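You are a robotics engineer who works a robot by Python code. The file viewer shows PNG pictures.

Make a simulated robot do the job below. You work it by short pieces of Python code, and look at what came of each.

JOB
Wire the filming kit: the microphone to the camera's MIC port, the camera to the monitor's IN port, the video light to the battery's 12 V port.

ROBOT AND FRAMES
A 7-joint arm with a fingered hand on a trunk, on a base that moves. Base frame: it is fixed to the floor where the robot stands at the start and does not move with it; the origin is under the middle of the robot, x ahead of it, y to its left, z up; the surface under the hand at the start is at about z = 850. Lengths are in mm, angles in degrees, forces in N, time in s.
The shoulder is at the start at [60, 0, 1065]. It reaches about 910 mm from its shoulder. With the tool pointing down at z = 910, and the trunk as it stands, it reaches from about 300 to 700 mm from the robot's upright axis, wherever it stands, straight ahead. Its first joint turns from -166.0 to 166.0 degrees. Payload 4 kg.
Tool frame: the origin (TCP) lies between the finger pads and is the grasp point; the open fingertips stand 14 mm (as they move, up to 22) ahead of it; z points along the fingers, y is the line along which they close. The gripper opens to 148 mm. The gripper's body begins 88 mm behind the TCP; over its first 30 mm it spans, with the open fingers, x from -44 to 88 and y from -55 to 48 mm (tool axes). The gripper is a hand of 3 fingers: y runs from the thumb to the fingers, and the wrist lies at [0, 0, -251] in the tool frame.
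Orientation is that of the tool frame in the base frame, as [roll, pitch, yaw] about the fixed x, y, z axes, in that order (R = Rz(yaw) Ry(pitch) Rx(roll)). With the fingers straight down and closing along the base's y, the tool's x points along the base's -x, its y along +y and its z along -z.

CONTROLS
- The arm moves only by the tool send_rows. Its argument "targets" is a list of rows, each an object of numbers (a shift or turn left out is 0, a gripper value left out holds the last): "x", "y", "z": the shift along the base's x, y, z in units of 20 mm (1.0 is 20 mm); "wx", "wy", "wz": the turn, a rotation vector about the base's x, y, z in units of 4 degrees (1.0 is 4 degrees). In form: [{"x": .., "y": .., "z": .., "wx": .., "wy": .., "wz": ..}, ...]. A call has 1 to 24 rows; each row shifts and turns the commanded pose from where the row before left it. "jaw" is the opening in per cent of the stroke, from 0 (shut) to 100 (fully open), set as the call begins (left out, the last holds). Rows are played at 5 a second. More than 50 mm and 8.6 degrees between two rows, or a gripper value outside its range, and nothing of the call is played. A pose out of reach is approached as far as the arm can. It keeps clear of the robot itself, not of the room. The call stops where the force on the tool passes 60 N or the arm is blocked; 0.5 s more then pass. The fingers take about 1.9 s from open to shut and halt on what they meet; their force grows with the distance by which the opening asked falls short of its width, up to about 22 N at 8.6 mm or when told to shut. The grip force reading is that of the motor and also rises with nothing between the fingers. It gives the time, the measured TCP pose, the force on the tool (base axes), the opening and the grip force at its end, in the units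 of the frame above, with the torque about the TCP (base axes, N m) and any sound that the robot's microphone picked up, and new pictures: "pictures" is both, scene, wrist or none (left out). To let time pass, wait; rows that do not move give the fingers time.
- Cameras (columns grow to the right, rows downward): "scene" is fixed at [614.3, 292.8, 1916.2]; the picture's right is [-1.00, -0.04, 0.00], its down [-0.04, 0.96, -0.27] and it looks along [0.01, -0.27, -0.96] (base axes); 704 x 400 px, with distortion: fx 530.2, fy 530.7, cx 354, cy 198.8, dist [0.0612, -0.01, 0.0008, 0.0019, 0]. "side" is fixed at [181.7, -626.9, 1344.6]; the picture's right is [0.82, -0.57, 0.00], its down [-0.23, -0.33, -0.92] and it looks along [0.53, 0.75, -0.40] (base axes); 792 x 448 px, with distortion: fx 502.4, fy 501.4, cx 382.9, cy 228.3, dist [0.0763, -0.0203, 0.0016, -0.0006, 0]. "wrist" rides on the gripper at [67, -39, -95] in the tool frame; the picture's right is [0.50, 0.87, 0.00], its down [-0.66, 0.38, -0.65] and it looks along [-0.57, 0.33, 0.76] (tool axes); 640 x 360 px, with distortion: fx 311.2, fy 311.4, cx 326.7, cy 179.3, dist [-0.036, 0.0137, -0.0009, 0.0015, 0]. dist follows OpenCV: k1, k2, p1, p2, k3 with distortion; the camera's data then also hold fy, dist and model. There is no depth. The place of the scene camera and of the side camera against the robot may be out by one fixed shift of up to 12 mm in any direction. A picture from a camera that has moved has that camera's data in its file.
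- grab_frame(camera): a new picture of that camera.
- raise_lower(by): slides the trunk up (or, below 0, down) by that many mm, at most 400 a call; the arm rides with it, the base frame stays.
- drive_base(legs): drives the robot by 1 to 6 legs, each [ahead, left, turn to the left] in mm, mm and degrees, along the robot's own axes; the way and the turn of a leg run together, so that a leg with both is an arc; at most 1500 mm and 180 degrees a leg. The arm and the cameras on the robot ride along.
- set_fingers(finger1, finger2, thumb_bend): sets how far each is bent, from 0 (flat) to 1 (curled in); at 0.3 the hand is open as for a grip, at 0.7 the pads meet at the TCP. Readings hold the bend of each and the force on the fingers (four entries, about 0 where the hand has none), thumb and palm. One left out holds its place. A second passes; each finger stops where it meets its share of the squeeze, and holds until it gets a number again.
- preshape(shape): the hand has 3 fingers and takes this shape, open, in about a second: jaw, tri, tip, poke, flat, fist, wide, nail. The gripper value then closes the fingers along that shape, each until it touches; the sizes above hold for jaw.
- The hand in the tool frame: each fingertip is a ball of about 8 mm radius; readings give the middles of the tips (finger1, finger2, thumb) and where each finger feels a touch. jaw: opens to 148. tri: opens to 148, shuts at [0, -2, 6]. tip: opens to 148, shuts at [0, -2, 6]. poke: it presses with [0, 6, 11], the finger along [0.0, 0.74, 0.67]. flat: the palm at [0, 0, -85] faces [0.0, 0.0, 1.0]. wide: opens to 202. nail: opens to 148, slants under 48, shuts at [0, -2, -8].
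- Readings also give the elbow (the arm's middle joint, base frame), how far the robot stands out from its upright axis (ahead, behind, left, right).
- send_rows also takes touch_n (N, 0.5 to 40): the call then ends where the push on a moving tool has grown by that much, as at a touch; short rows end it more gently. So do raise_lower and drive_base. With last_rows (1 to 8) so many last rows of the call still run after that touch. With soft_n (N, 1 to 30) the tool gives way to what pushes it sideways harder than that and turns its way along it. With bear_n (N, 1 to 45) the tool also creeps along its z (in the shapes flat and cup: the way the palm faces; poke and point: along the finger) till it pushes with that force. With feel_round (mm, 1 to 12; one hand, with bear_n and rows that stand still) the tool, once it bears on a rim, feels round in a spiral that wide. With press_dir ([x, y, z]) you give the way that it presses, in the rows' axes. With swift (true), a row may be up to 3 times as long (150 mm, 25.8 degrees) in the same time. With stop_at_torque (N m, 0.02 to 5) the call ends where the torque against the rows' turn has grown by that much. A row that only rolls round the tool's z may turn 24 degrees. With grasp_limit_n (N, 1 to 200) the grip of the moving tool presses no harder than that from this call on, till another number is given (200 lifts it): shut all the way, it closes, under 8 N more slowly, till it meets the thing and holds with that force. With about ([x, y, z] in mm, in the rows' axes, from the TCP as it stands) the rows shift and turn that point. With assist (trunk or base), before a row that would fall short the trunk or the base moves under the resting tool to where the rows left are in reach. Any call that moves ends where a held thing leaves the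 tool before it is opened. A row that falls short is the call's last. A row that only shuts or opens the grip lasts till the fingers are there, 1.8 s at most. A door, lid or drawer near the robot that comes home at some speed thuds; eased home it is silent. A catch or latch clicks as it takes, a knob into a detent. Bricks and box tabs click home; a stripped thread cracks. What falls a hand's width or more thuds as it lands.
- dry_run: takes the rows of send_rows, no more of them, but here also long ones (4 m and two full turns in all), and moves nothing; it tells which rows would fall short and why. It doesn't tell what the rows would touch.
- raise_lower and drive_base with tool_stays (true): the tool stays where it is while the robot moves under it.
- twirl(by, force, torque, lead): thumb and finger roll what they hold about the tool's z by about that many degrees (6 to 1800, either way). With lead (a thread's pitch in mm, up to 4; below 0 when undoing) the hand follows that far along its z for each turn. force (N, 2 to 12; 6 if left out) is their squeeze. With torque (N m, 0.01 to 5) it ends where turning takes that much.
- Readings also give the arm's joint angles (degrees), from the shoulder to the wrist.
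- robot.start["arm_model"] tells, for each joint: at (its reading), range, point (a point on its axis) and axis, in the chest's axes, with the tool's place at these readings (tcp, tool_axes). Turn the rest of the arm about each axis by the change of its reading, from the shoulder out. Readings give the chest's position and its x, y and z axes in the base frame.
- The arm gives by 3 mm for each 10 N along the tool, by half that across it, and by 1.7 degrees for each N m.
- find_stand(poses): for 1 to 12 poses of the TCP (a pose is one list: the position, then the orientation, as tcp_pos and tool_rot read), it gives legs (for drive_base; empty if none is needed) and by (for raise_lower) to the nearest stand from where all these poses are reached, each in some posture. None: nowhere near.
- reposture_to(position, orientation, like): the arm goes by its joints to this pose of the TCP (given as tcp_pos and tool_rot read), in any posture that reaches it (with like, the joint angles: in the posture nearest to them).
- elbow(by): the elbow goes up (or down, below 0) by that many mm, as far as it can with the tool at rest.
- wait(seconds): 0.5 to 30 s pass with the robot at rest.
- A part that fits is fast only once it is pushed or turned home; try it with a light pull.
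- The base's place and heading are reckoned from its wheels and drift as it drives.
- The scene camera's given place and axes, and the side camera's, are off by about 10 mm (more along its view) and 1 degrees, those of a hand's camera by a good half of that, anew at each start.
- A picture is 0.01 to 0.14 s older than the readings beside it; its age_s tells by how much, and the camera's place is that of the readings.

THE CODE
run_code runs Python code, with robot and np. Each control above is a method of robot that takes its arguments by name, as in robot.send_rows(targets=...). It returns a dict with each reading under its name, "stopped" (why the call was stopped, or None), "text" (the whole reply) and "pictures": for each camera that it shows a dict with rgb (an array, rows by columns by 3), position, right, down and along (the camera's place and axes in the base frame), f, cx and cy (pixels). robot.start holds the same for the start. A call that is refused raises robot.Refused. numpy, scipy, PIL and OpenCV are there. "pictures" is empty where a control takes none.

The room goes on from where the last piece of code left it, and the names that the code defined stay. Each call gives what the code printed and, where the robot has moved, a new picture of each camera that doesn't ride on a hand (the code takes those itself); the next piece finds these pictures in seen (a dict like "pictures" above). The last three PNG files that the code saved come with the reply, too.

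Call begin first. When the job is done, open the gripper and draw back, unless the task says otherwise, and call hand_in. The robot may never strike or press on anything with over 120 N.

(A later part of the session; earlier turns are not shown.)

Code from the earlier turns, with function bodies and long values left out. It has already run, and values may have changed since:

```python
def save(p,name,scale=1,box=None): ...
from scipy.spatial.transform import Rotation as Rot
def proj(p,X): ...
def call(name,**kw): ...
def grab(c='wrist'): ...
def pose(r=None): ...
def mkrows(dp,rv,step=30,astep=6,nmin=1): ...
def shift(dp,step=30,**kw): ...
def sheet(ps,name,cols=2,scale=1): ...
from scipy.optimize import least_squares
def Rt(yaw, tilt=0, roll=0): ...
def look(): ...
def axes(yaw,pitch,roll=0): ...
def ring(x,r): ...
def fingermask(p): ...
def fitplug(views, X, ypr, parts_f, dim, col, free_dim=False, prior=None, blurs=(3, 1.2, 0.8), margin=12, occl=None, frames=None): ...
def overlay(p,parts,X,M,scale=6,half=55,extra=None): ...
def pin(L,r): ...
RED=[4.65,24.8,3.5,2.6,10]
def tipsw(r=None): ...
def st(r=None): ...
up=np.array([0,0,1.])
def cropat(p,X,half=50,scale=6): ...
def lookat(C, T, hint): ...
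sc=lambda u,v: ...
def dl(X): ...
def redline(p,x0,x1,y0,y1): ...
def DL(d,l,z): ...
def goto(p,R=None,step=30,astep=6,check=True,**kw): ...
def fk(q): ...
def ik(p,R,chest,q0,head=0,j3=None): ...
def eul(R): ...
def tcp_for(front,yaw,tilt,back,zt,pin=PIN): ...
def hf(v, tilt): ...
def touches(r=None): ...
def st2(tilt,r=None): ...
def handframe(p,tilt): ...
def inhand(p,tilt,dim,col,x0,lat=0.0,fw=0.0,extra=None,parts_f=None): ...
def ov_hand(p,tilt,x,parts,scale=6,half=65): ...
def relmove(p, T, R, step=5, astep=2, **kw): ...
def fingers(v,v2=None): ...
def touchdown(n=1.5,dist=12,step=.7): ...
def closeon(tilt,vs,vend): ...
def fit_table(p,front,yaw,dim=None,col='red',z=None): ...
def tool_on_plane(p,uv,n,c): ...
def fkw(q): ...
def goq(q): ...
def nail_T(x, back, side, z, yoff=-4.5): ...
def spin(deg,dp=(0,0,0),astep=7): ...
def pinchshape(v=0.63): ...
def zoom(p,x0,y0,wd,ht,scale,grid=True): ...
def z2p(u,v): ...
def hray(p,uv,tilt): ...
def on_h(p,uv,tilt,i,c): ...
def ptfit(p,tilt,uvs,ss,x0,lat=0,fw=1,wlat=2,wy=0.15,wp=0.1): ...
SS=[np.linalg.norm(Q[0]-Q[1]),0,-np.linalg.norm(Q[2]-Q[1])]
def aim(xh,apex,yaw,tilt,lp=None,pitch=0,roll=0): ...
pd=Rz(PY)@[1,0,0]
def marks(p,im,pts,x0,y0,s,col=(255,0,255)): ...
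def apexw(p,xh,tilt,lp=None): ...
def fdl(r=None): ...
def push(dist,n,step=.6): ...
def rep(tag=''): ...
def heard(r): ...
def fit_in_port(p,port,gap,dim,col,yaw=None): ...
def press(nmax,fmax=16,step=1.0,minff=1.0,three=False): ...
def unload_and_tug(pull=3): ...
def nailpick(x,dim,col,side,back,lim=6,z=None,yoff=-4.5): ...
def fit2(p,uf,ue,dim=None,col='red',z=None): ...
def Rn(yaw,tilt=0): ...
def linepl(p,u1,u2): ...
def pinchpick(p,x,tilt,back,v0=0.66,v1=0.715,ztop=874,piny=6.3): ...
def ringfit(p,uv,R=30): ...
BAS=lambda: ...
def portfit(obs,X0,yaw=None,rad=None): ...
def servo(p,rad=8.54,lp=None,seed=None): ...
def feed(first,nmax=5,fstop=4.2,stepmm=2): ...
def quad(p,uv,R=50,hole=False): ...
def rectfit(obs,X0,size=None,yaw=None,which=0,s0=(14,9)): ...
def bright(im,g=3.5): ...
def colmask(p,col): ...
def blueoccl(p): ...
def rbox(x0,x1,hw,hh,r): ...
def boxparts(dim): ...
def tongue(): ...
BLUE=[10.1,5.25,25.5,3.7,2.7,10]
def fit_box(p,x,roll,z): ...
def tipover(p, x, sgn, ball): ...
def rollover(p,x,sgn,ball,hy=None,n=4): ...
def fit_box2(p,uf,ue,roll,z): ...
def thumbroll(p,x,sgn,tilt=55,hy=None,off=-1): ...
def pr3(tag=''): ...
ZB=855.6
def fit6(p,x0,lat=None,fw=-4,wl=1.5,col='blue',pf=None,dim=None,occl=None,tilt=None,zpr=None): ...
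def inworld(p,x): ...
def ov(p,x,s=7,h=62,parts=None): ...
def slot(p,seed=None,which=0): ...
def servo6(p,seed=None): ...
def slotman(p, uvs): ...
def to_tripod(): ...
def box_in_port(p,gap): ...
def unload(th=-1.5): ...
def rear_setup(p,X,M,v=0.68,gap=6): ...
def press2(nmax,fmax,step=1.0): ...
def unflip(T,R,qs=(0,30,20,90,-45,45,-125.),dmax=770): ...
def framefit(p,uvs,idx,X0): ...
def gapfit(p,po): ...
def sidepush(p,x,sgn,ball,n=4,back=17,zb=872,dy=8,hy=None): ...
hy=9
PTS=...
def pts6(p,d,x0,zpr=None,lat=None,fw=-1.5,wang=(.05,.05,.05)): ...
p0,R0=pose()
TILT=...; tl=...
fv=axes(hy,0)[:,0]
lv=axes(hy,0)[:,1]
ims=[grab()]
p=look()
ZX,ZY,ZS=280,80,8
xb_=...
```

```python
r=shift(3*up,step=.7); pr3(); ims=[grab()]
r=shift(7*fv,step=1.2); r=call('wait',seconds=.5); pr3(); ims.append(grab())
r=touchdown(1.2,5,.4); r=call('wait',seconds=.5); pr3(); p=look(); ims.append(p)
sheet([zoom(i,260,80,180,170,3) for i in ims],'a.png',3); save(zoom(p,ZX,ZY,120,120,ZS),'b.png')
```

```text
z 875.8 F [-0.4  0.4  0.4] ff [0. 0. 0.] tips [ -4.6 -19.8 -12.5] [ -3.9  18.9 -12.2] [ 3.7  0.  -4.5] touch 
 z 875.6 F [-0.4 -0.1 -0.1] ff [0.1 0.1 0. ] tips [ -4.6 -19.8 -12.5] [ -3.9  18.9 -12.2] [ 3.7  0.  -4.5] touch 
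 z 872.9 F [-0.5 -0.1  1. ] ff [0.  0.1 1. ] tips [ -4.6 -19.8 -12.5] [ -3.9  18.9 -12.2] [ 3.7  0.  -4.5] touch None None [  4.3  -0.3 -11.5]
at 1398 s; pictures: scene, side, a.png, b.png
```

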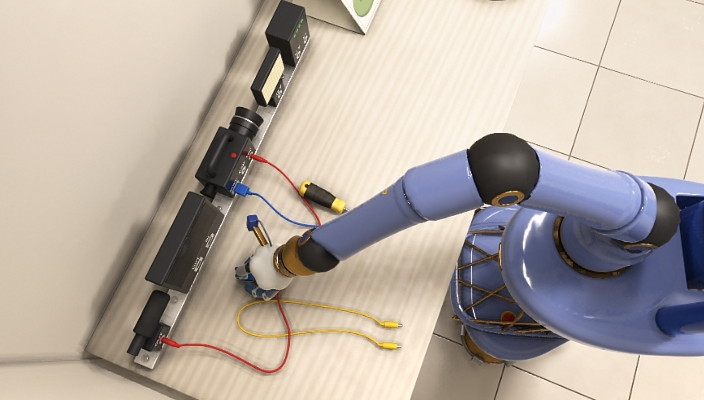

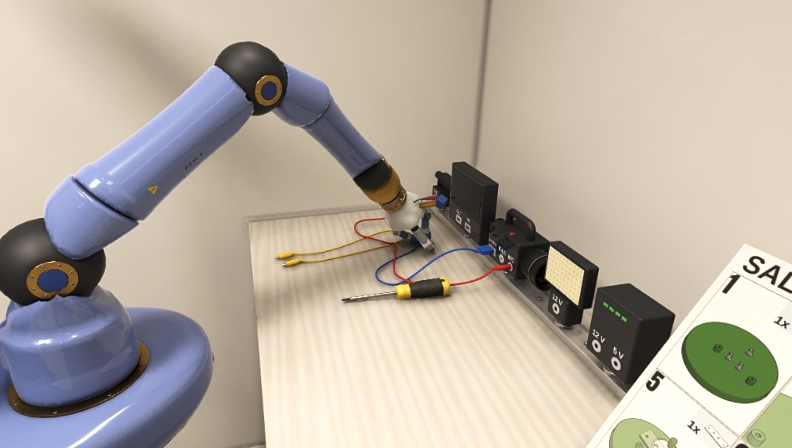

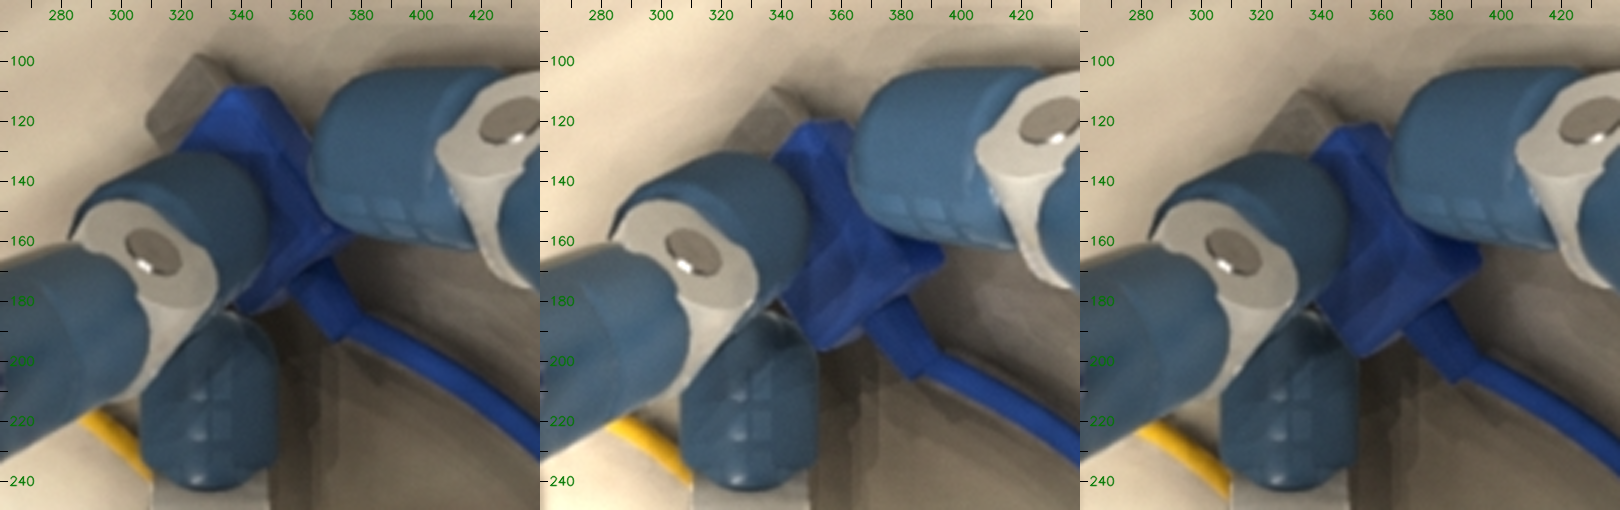

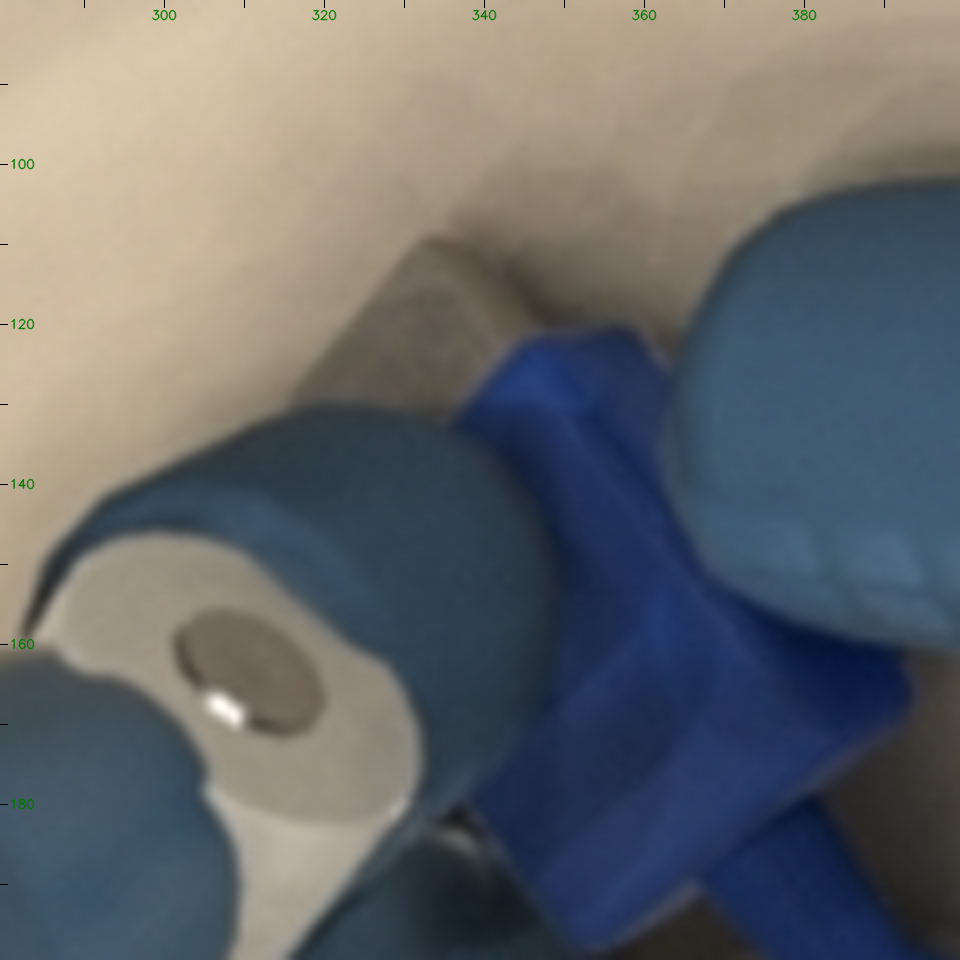

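```python
import inspect
print(PTS, RED, BLUE, SS, TILT, hy)
p=look(); save(p,'a.png',2); save(grab('scene'),'b.png',2); save(grab('side'),'c.png',2); st()
```

```text
{'tFR': [8.2, -6.2, 1.7], 'tFL': [8.2, 6.2, 1.7], 'FTR': [-0.45, -9.65, 4.8], 'FTL': [-0.45, 9.65, 4.8], 'FBR': [-0.45, -9.65, -4.8], 'RBR': [-25.05, -9.65, -4.8], 'RTR': [-25.05, -9.65, 4.8], 'RTL': [-25.05, 9.65, 4.8], 'rel': [-35.5, 0, 0]} [4.65, 24.8, 3.5, 2.6, 10] [10.1, 5.25, 25.5, 3.7, 2.7, 10] [np.float64(13.327254138027206), 0, np.float64(-35.18127679439385)] 44 9
t 1397.5 tcp [846.6, 172.6, 872.9] F [-0.49, 0.09, 1.03] T [-0.01, -0.01, 0.01] ff [0.0, 0.1, 0.1, 0.1, 1.0, 0.0] tips [[19.8, 12.0, 5.8], [-18.9, 11.3, 6.1]] bend [0.62, 0.62, 0.7] 
   > touch: [-, -, [0.3, 4.9, 11.2]]
at 1399 s; pictures: a.png, b.png, c.png
```

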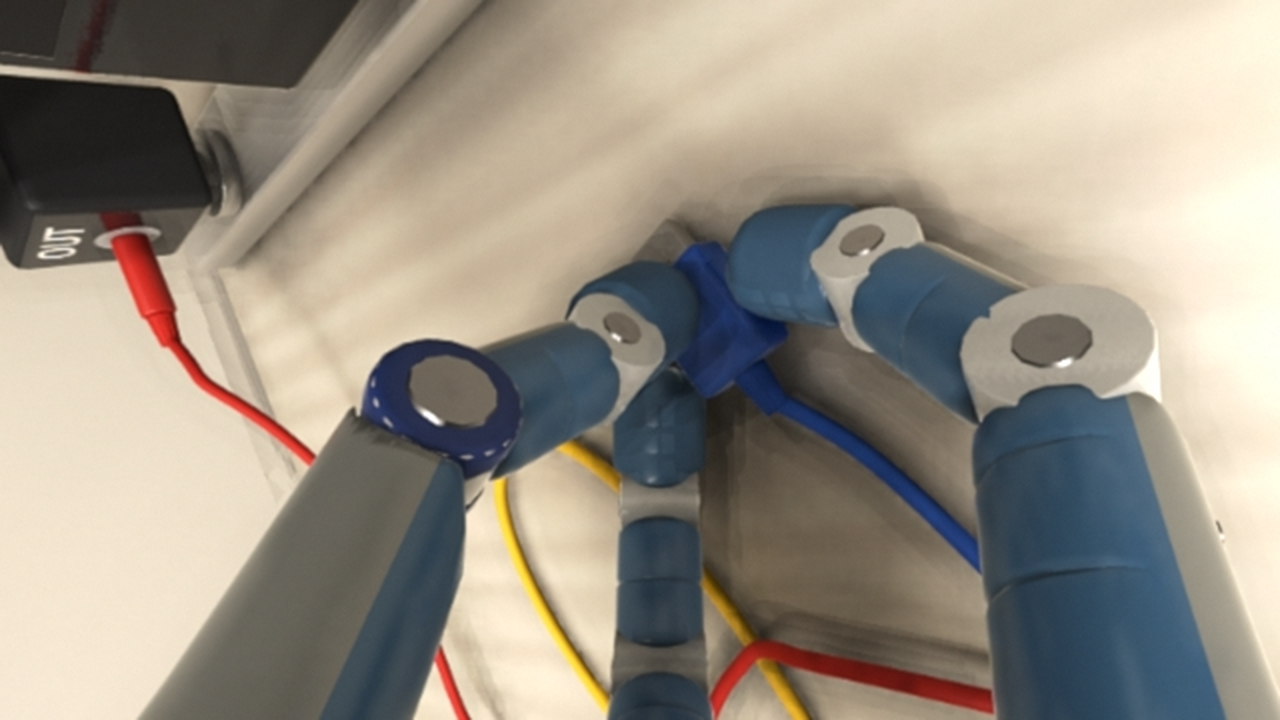

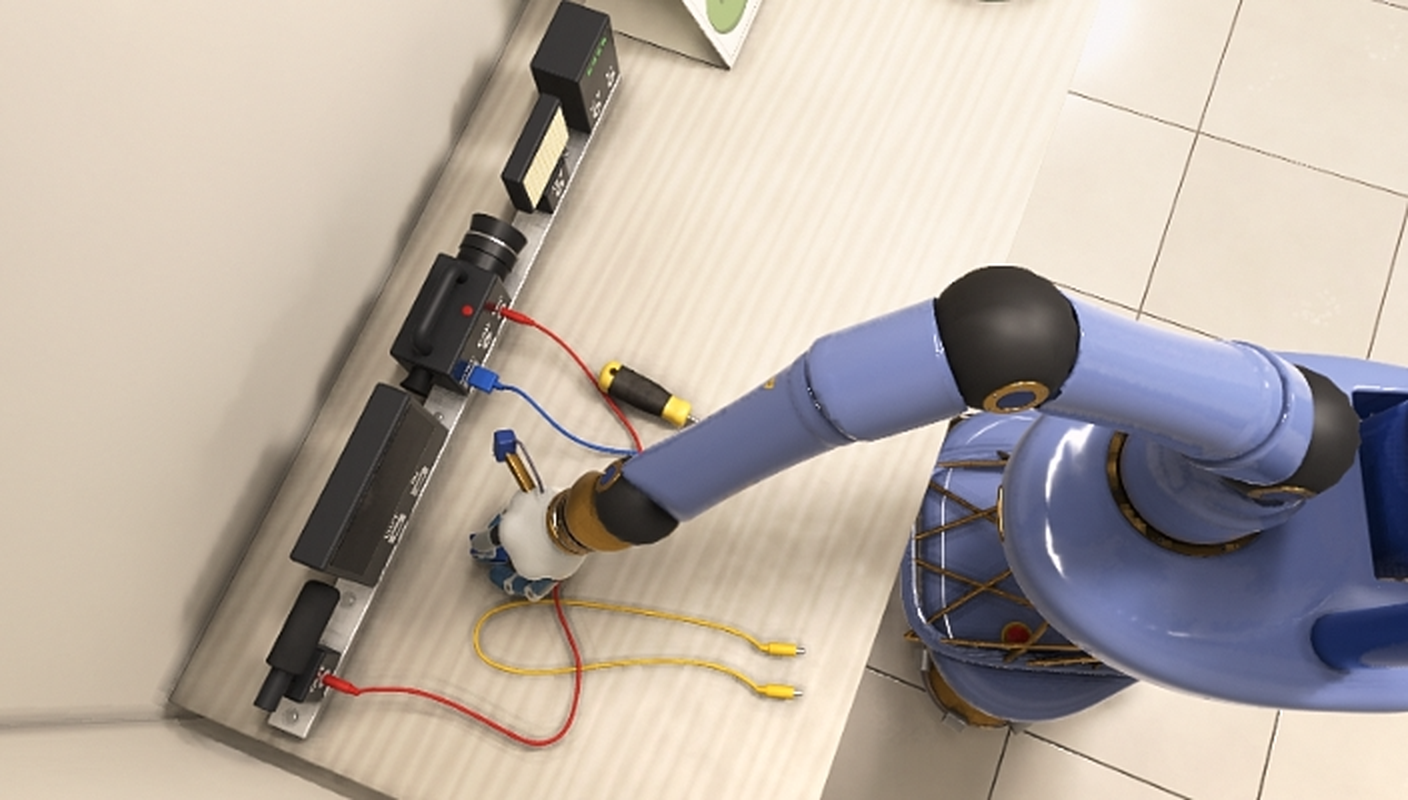

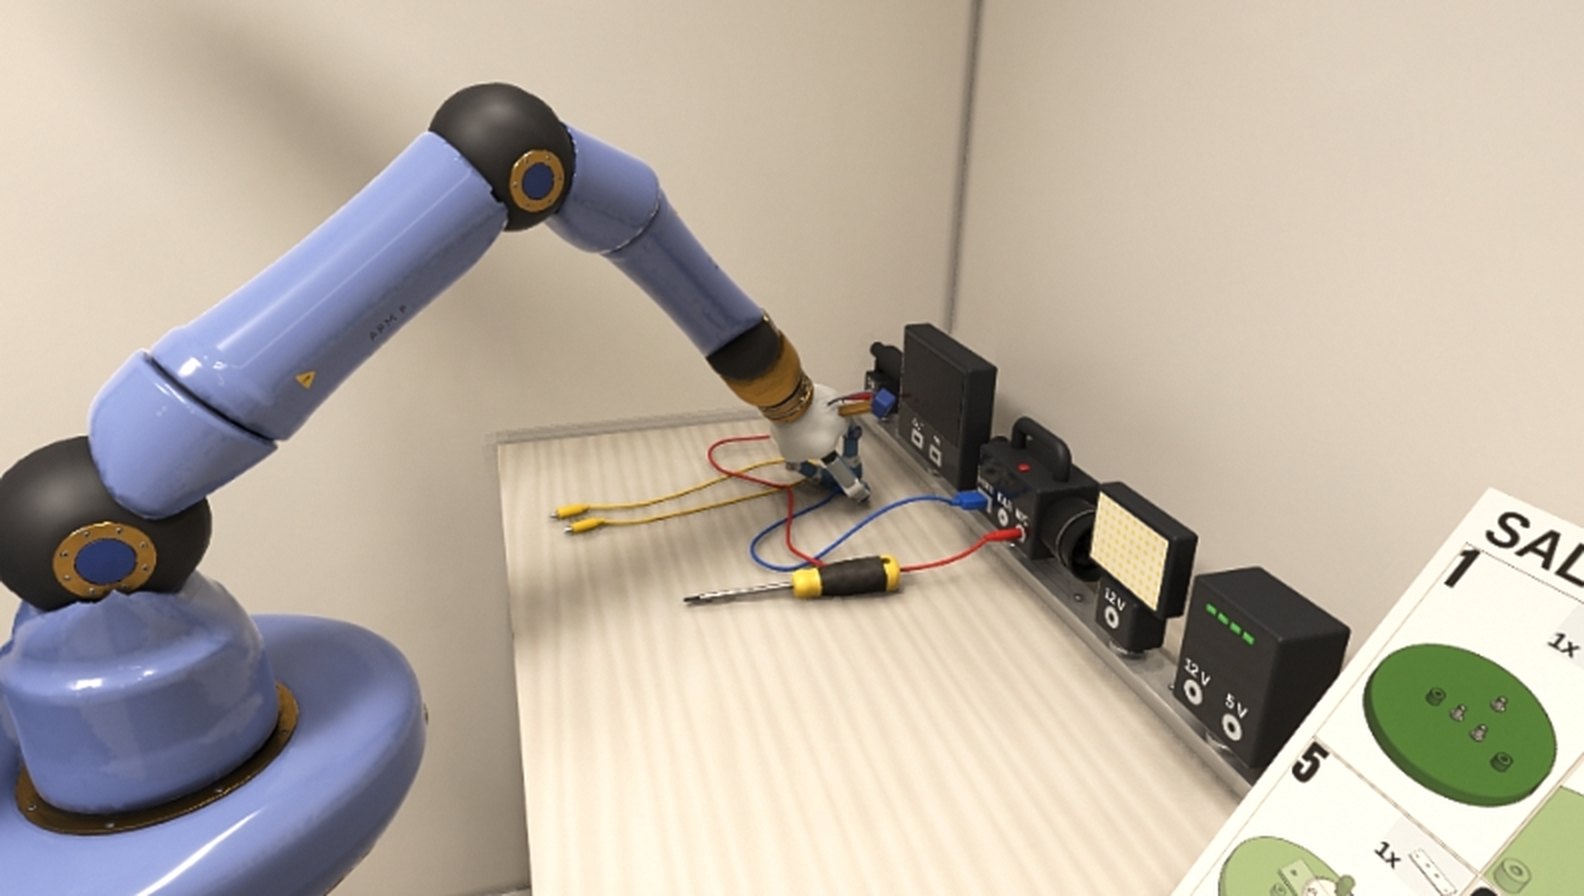

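```python
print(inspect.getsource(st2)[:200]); print(fv,lv,ZX,ZY,ZS)
p0=look()
r=shift([0,0,3],step=1); r=call('wait',seconds=1); pr3()
p1=look()
ZX,ZY,ZS=290,85,5
sheet([zoom(p0,ZX,ZY,140,140,ZS),zoom(p1,ZX,ZY,140,140,ZS)],'a.png')
```

```text
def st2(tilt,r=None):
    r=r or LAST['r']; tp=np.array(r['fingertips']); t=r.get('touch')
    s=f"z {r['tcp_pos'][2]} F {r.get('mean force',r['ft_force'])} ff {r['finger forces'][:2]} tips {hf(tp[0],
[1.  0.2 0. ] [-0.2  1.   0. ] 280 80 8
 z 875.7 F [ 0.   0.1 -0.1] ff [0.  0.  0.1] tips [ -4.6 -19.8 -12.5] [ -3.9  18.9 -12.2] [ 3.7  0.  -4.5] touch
at 1401 s; pictures: scene, side, a.png
```

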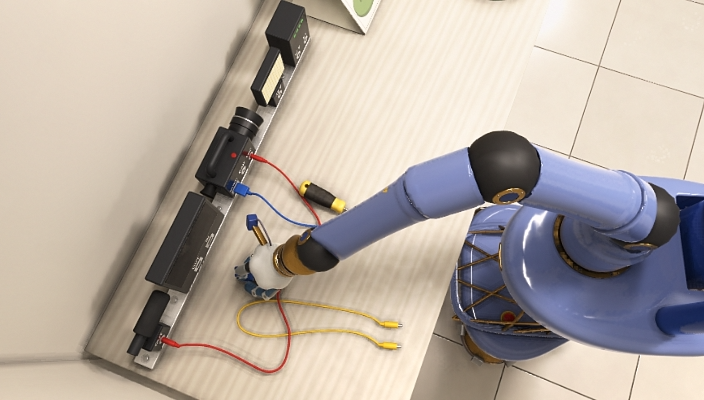

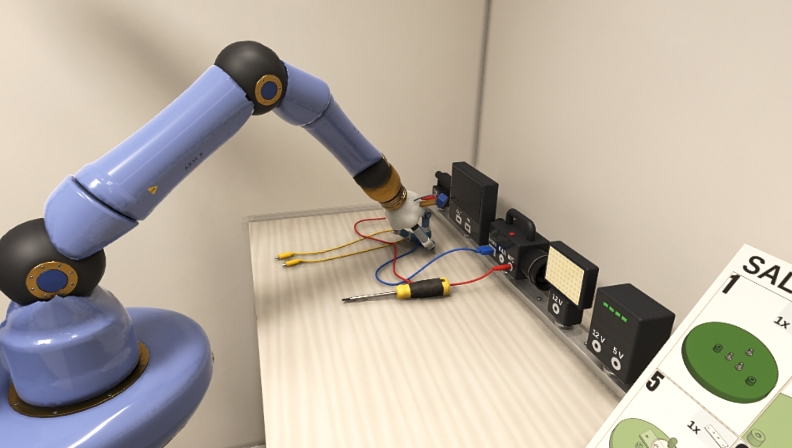

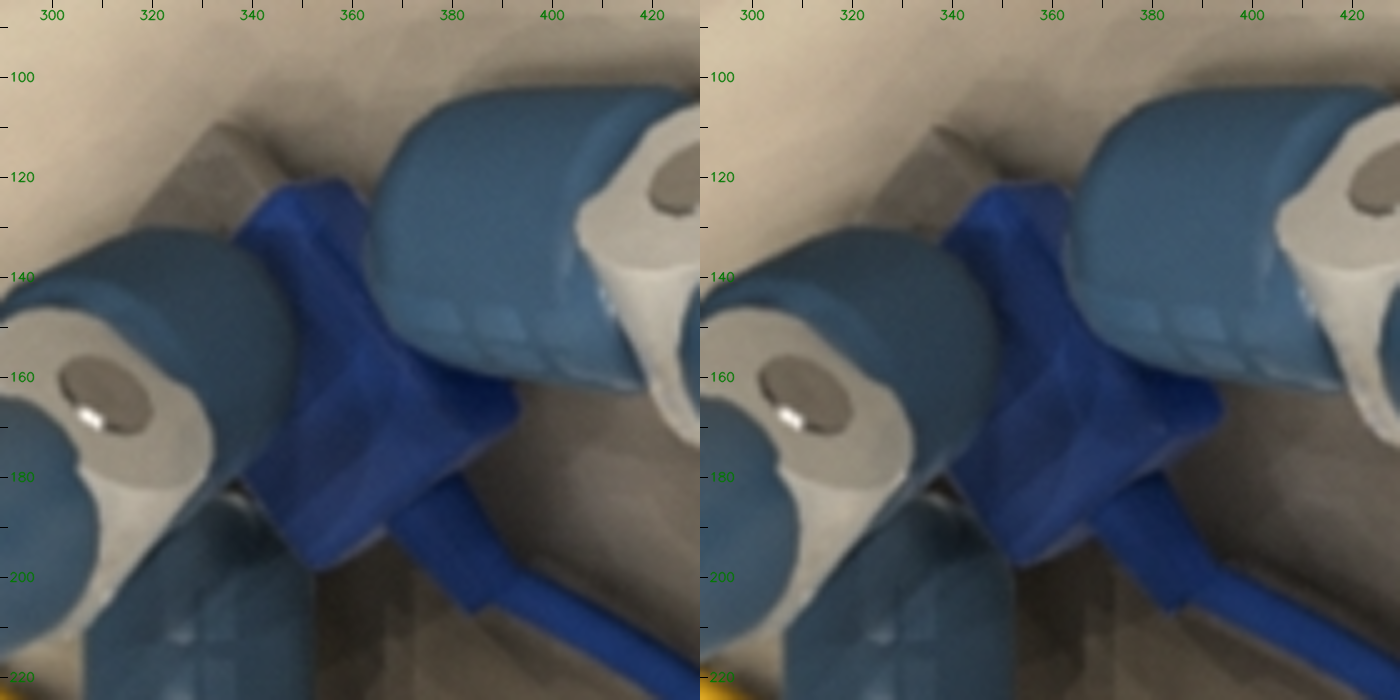

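```python
r=shift([0,0,3],step=1); r=call('wait',seconds=1); pr3()
p2=look()
sheet([zoom(p1,ZX,ZY,140,140,ZS),zoom(p2,ZX,ZY,140,140,ZS)],'a.png')
print(p0['tcpc'],p1['tcpc'],p2['tcpc'])
```

```text
z 879.4 F [0.  0.1 0.2] ff [0.  0.1 0. ] tips [ -4.6 -19.8 -12.5] [ -3.9  18.9 -12.2] [ 3.7  0.  -4.5] touch 
[847.3 170.6 873.1] [846.9 170.  875.2] [847.6 170.6 879. ]
at 1403 s; pictures: scene, side, a.png
```

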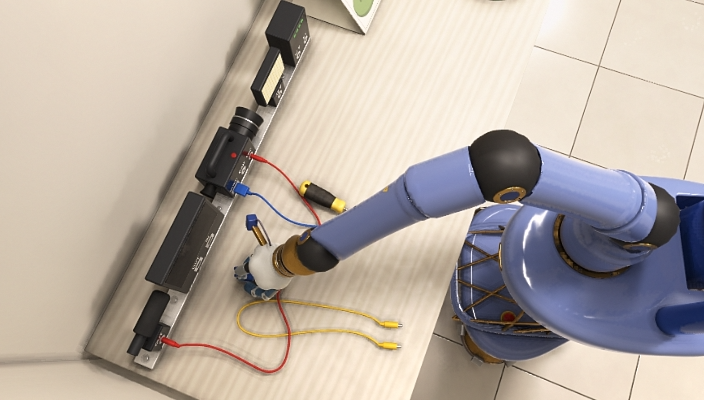

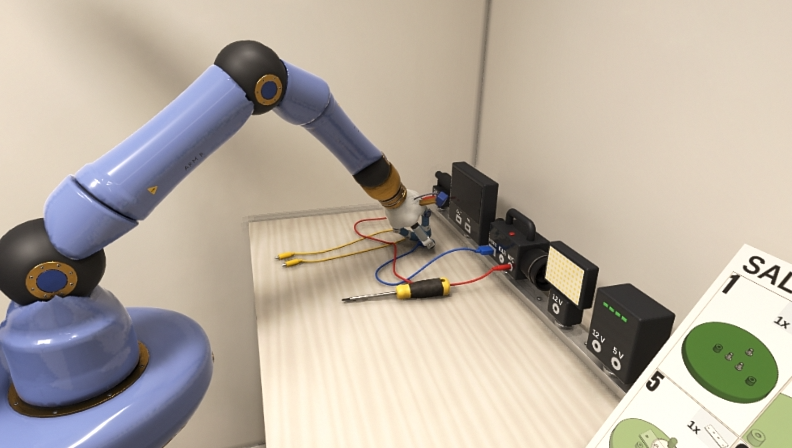

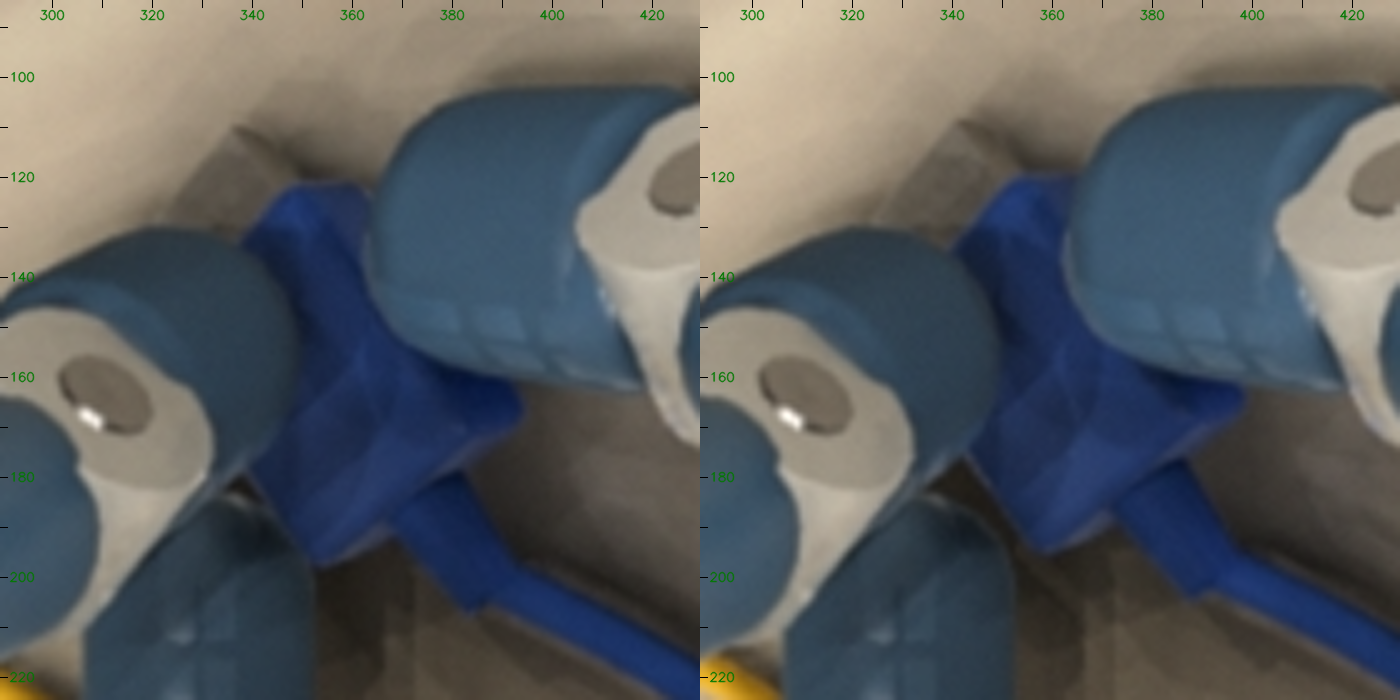

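```python
x0_=pts6(p0,{'tFR':z2p(222,123),'FTR':z2p(280,187),'RBR':z2p(519,407),'RTL':z2p(318,567),'rel':z2p(493,590)},np.array([14.5,-3,-17,-7,0,0.]),zpr=855.6-872.9,wang=(.02,.3,.02))
x2_=pts6(p2,{'tFR':z2p(263,121),'FTR':z2p(308,179),'RBR':z2p(544,400),'RTL':z2p(346,549),'rel':z2p(517,578)},np.array([14.5,-3,-17,-7,0,0.]),zpr=855.6-879.2,wang=(.02,.3,.02))
sheet([ov(p0,x0_,5,70),ov(p2,x2_,5,70)],'a.png')
print(inworld(p0,x0_)[::2],inworld(p2,x2_)[::2])
```

```text
pts6 [ 14.   -4.1 -17.8  -7.5   0.1  -4.9] res [-0.7  0.4 -0.4 -0.7  1.6  0.2 -0.8 -0.7  0.1  0.9 -0.7  0.  -0.2  0.  -0.1]
pts6 [ 14.2  -3.9 -24.4  -8.1  -2.7 -10. ] res [-0.8  0.3  0.3  0.3  1.2 -0.1 -0.2 -0.8 -0.5  0.3 -0.   0.  -0.2 -0.8 -0.2]
(array([860.8, 168.6, 854.7]), array([ 1.6, -2.9, -5.6])) (array([860.9, 168.6, 854. ]), array([  1. ,  -5.7, -10.6]))
at 1403 s; pictures: a.png
```

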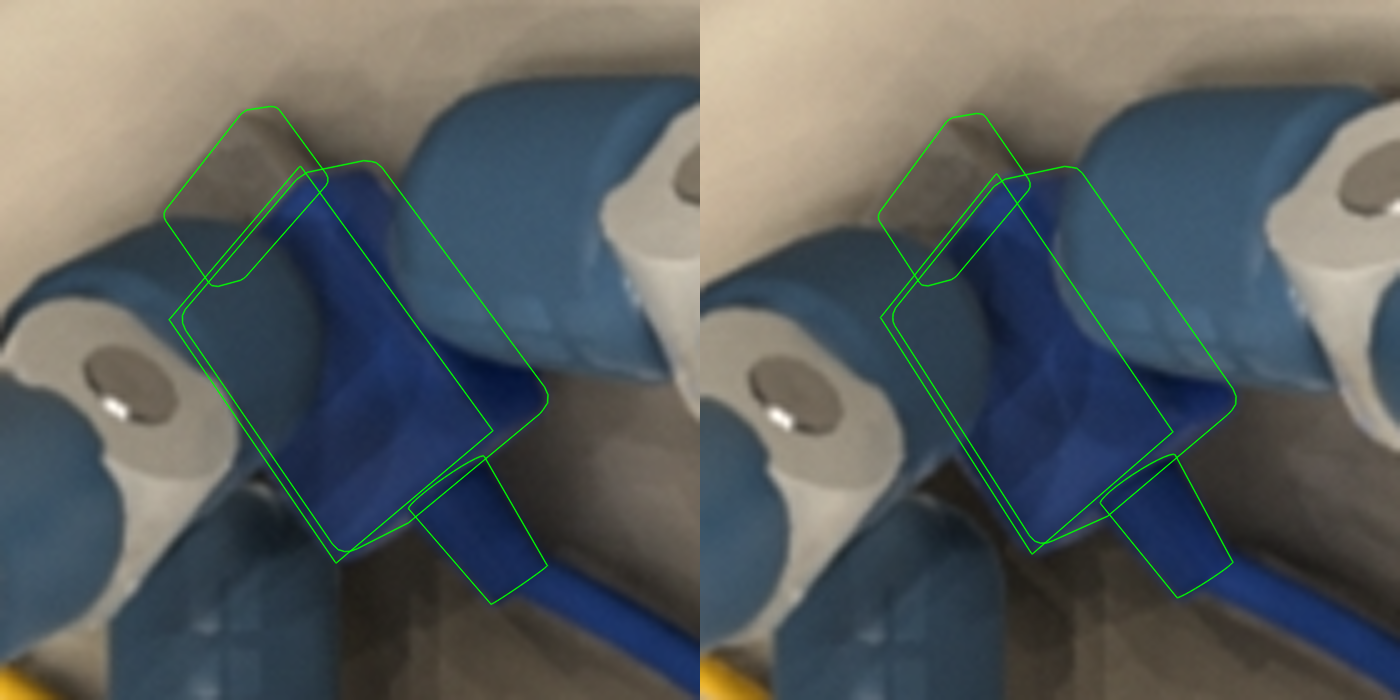

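```python
r=shift([0,0,12],step=2); r=call('wait',seconds=2); pr3()
p3=look()
r=shift([0,0,15],step=3); r=call('wait',seconds=2); pr3()
p4=look()
sheet([zoom(p3,ZX+20,ZY-10,140,140,ZS),zoom(p4,ZX+20,ZY-10,140,140,ZS)],'a.png')
```

```text
z 890.4 F [-0.2  0.1  0.2] ff [0.1 0.  0. ] tips [ -4.6 -19.8 -12.5] [ -3.9  18.9 -12.2] [ 3.7  0.  -4.5] touch 
 z 905.1 F [ 0.2 -0.1  0.1] ff [0. 0. 0.] tips [ -4.6 -19.8 -12.5] [ -3.9  18.9 -12.2] [ 3.7  0.  -4.5] touch
at 1410 s; pictures: scene, side, a.png
```

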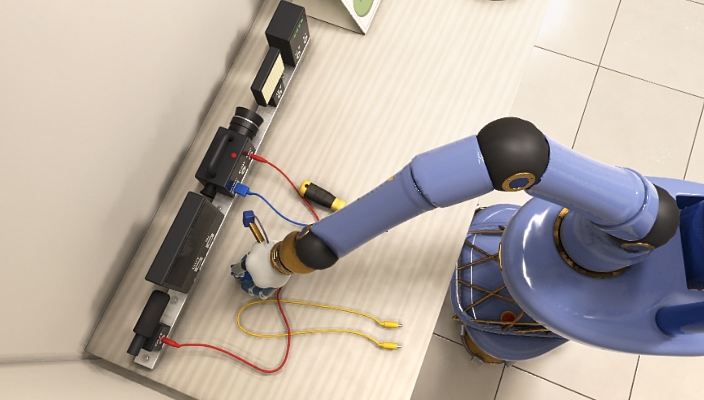

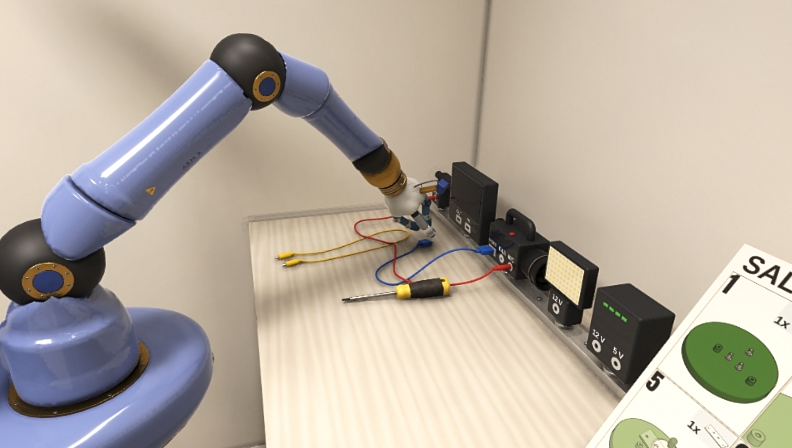

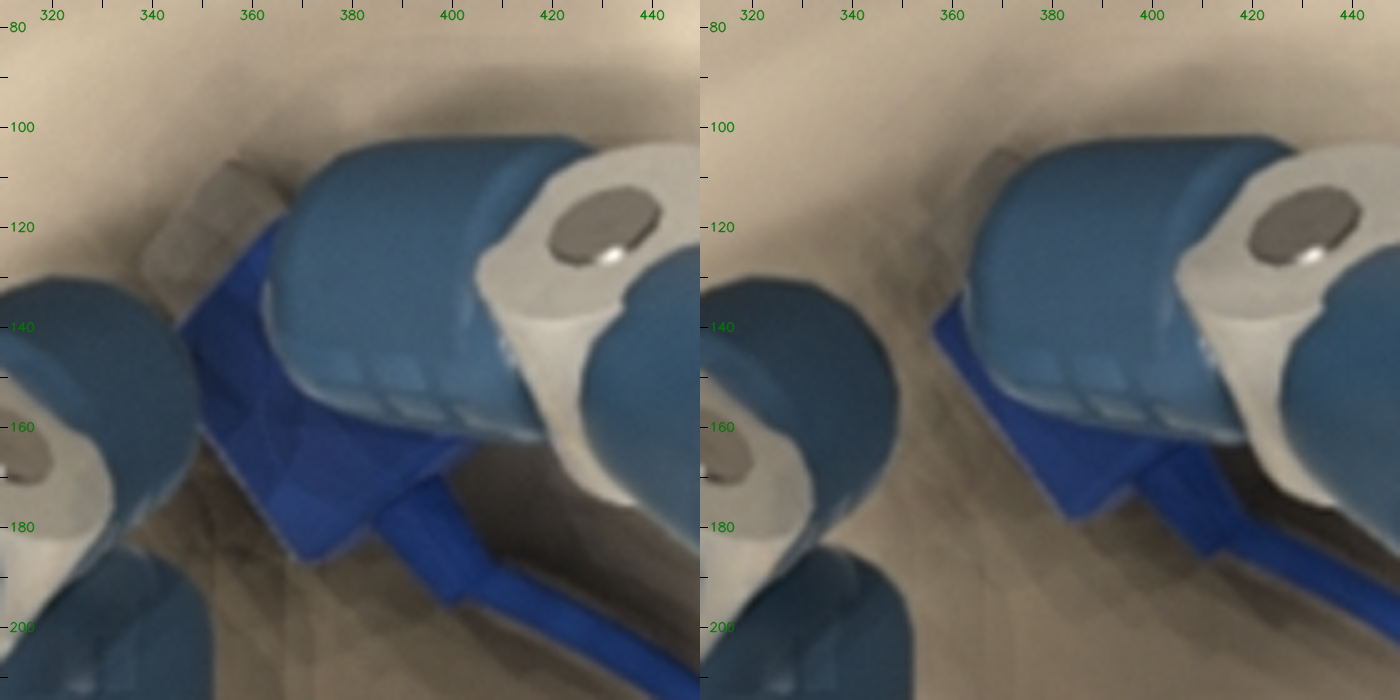

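```python
TILT=30
T=pose()[0]-70*pd+[0,0,55]; print(dl(T))
r=goto(T,Rt(1.5,30),step=15,astep=4)
r=pinchshape(0.61); r=call('send_rows',targets=[{}],grasp_limit_n=16); pr3()
xg=np.array([860.8,168.6,855.6,1.5])
T,R=tcp_for(xg[:3],xg[3],30,18,892,np.array([0,8.5,5.7])); print(T,dl(T))
r=goto(T,R,step=15,astep=4); r=call('wait',seconds=.5); p=look(); pr3()
x=fit_box(p,xg,0,ZB); print(x)
sheet([overlay(p,boxparts(BLUE)+tongue(),x[:3],axes(*x[3:6]),6,60),cropat(p,x[:3],120,3)],'a.png'); print(r['joint angles'])
```

```text
[671.  445.6 960.1]
 z 960.1 F [-0.  -0.2  0.1] ff [0.1 0.  0. ] tips [ -7.9 -21.5 -11.6] [ -7.3  21.5 -11.4] [-42.5   0.4  18.3] touch 
[847.3 168.2 892. ] [742.6 441.4 892. ]
 z 892.5 F [-0.3 -0.1  0.2] ff [0.  0.  0.1] tips [ -7.9 -21.5 -11.6] [ -7.3  21.5 -11.4] [-42.5   0.4  18.3] touch 
[860.3 169.9 855.7   2.2  -1. ]
crop origin 218 9 scale 3
[8.0, 51.7, 31.7, 74.9, -50.7, 35.8, -138.2]
at 1421 s; pictures: scene, side, a.png
```

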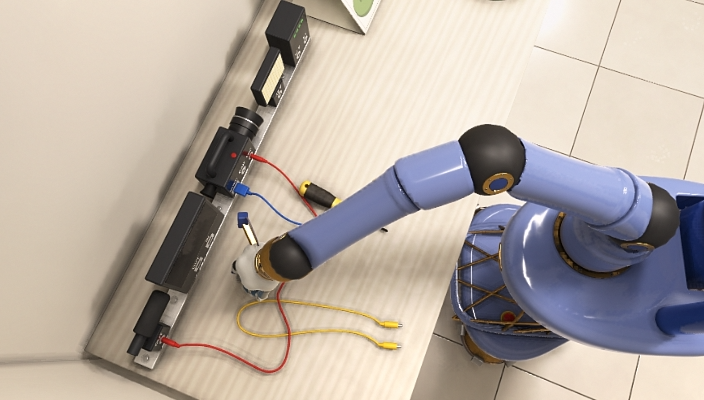

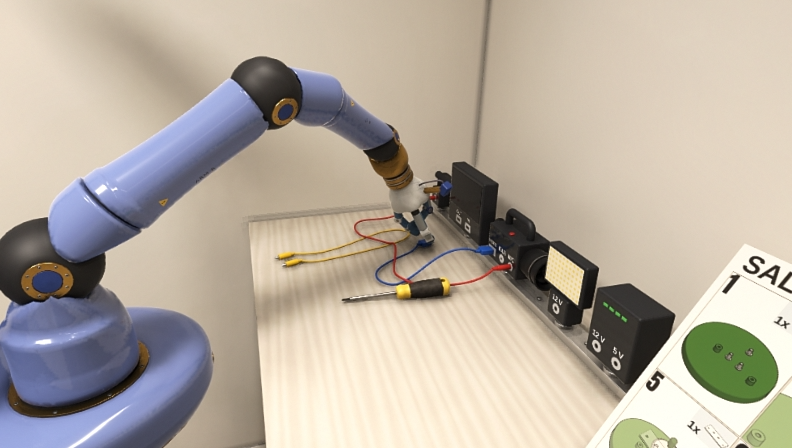

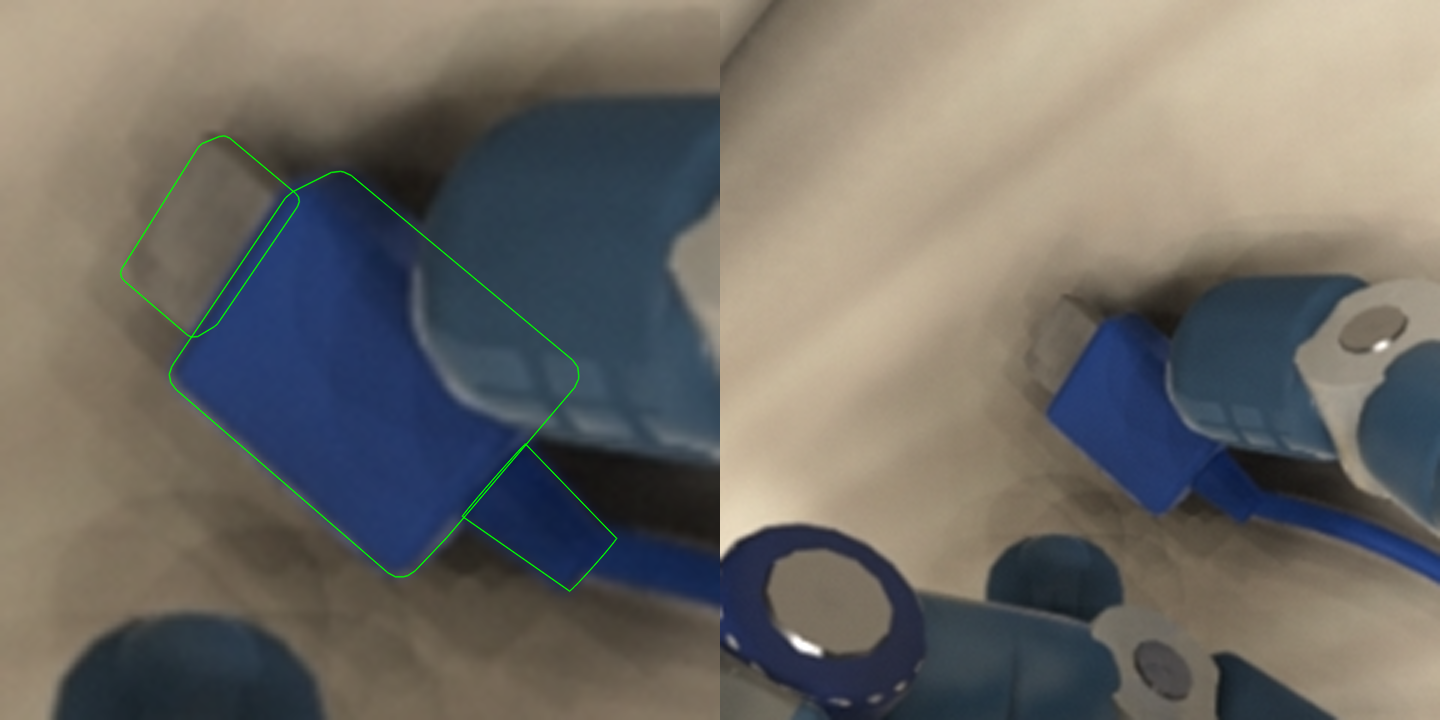

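```python
pa,pb=pinchpick(p,x,30,18,v0=.625,ztop=875,piny=8.5)
ZX,ZY,ZS=270,80,5
sheet([zoom(pa,ZX,ZY,140,140,ZS),zoom(pb,ZX,ZY,140,140,ZS)],'a.png')
```

```text
z 870.4 F [-0.2, 0.4, -0.1] ff [0.4, 0.1] tips [ -6.4 -21.1 -10.3] [ -7.   19.7 -11.2] touch [ -6.1 -17.2 -20.4] - - stopped in row 16: the force on the tool 
z 870.9 F [-0.34, -0.13, 1.4] ff [1.3, 0.0] tips [ -6.5 -18.5 -11.5] [ -7.   19.7 -11.2] touch [ -4.  -15.3 -20.8] - -  
z 871.4 F [-0.25, -0.37, -0.03] ff [0.0, 0.0] tips [ -6.6 -19.1 -10. ] [ -7.   19.7 -11.2]  
z 872.7 F [-0.16, -0.1, 0.82] ff [4.6, 6.0] tips [ -2.7 -16.4 -12.4] [ -2.   15.9 -10.9] touch [ -2.2 -10.7 -12.7] [ -2.   10.9 -14.5] -  
z 874.6 F [0.6, 0.0, -0.3] ff [4.0, 4.1] tips [ -1.6 -15.2 -13. ] [ -2.4  17.2 -12.8] touch [ -1.2  -9.5 -12.5] [ -1.6  10.7 -12.2] -  
z 883.7 F [0.28, 0.14, 0.15] ff [4.1, 4.2] tips [ -1.6 -15.2 -13. ] [ -2.4  17.2 -12.8] touch [ -2.3  -9.7 -12.9] [ -1.7  10.9 -12.5] -
at 1432 s; pictures: scene, side, a.png
```

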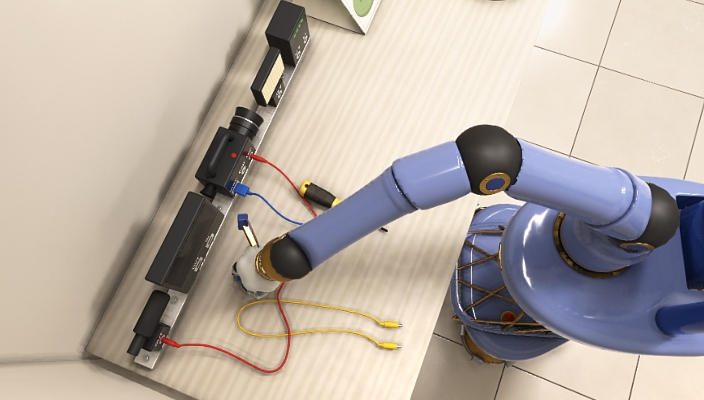

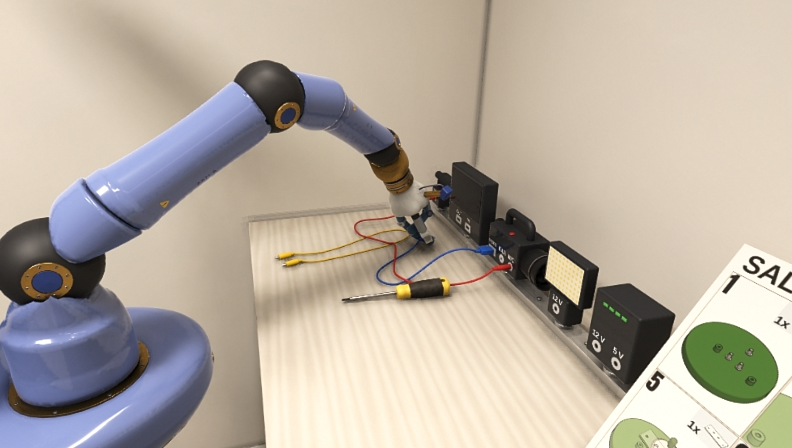

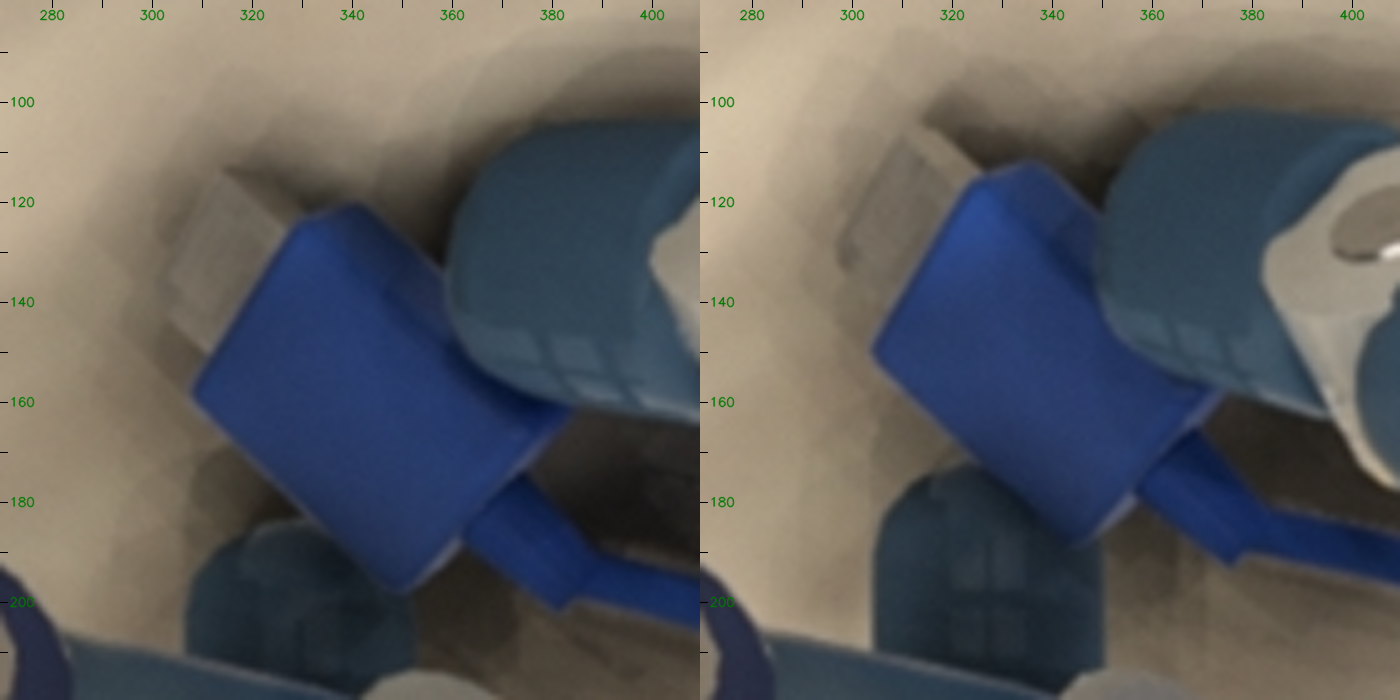

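```python
xa=pts6(pb,{'tFR':z2p(208,129),'tFL':z2p(144,246),'FTR':z2p(282,181),'FTL':z2p(176,352),'FBR':z2p(334,165),'RTL':z2p(378,539),'rel':z2p(552,538)},np.array([17,0,-16,0,0,0.]),lat=0.6)
xb=fit6(pb,xa,zpr=xa[2]); print(xb)
sheet([ov(pb,xa,5,70),ov(pb,xb,5,70)],'a.png')
```

```text
pts6 [ 17.    0.5 -20.8  -0.2  -4.2  -0.8] res [-0.1  1.8 -0.2  0.   0.  -0.1 -0.4 -0.8  0.9 -0.9 -0.5  0.6  0.2 -0.5  0.  -0.1 -0.  -0.2 -0. ]
[ 17.   -0.1 -18.4  -1.7  -0.6  -3.1]
at 1432 s; pictures: a.png
```

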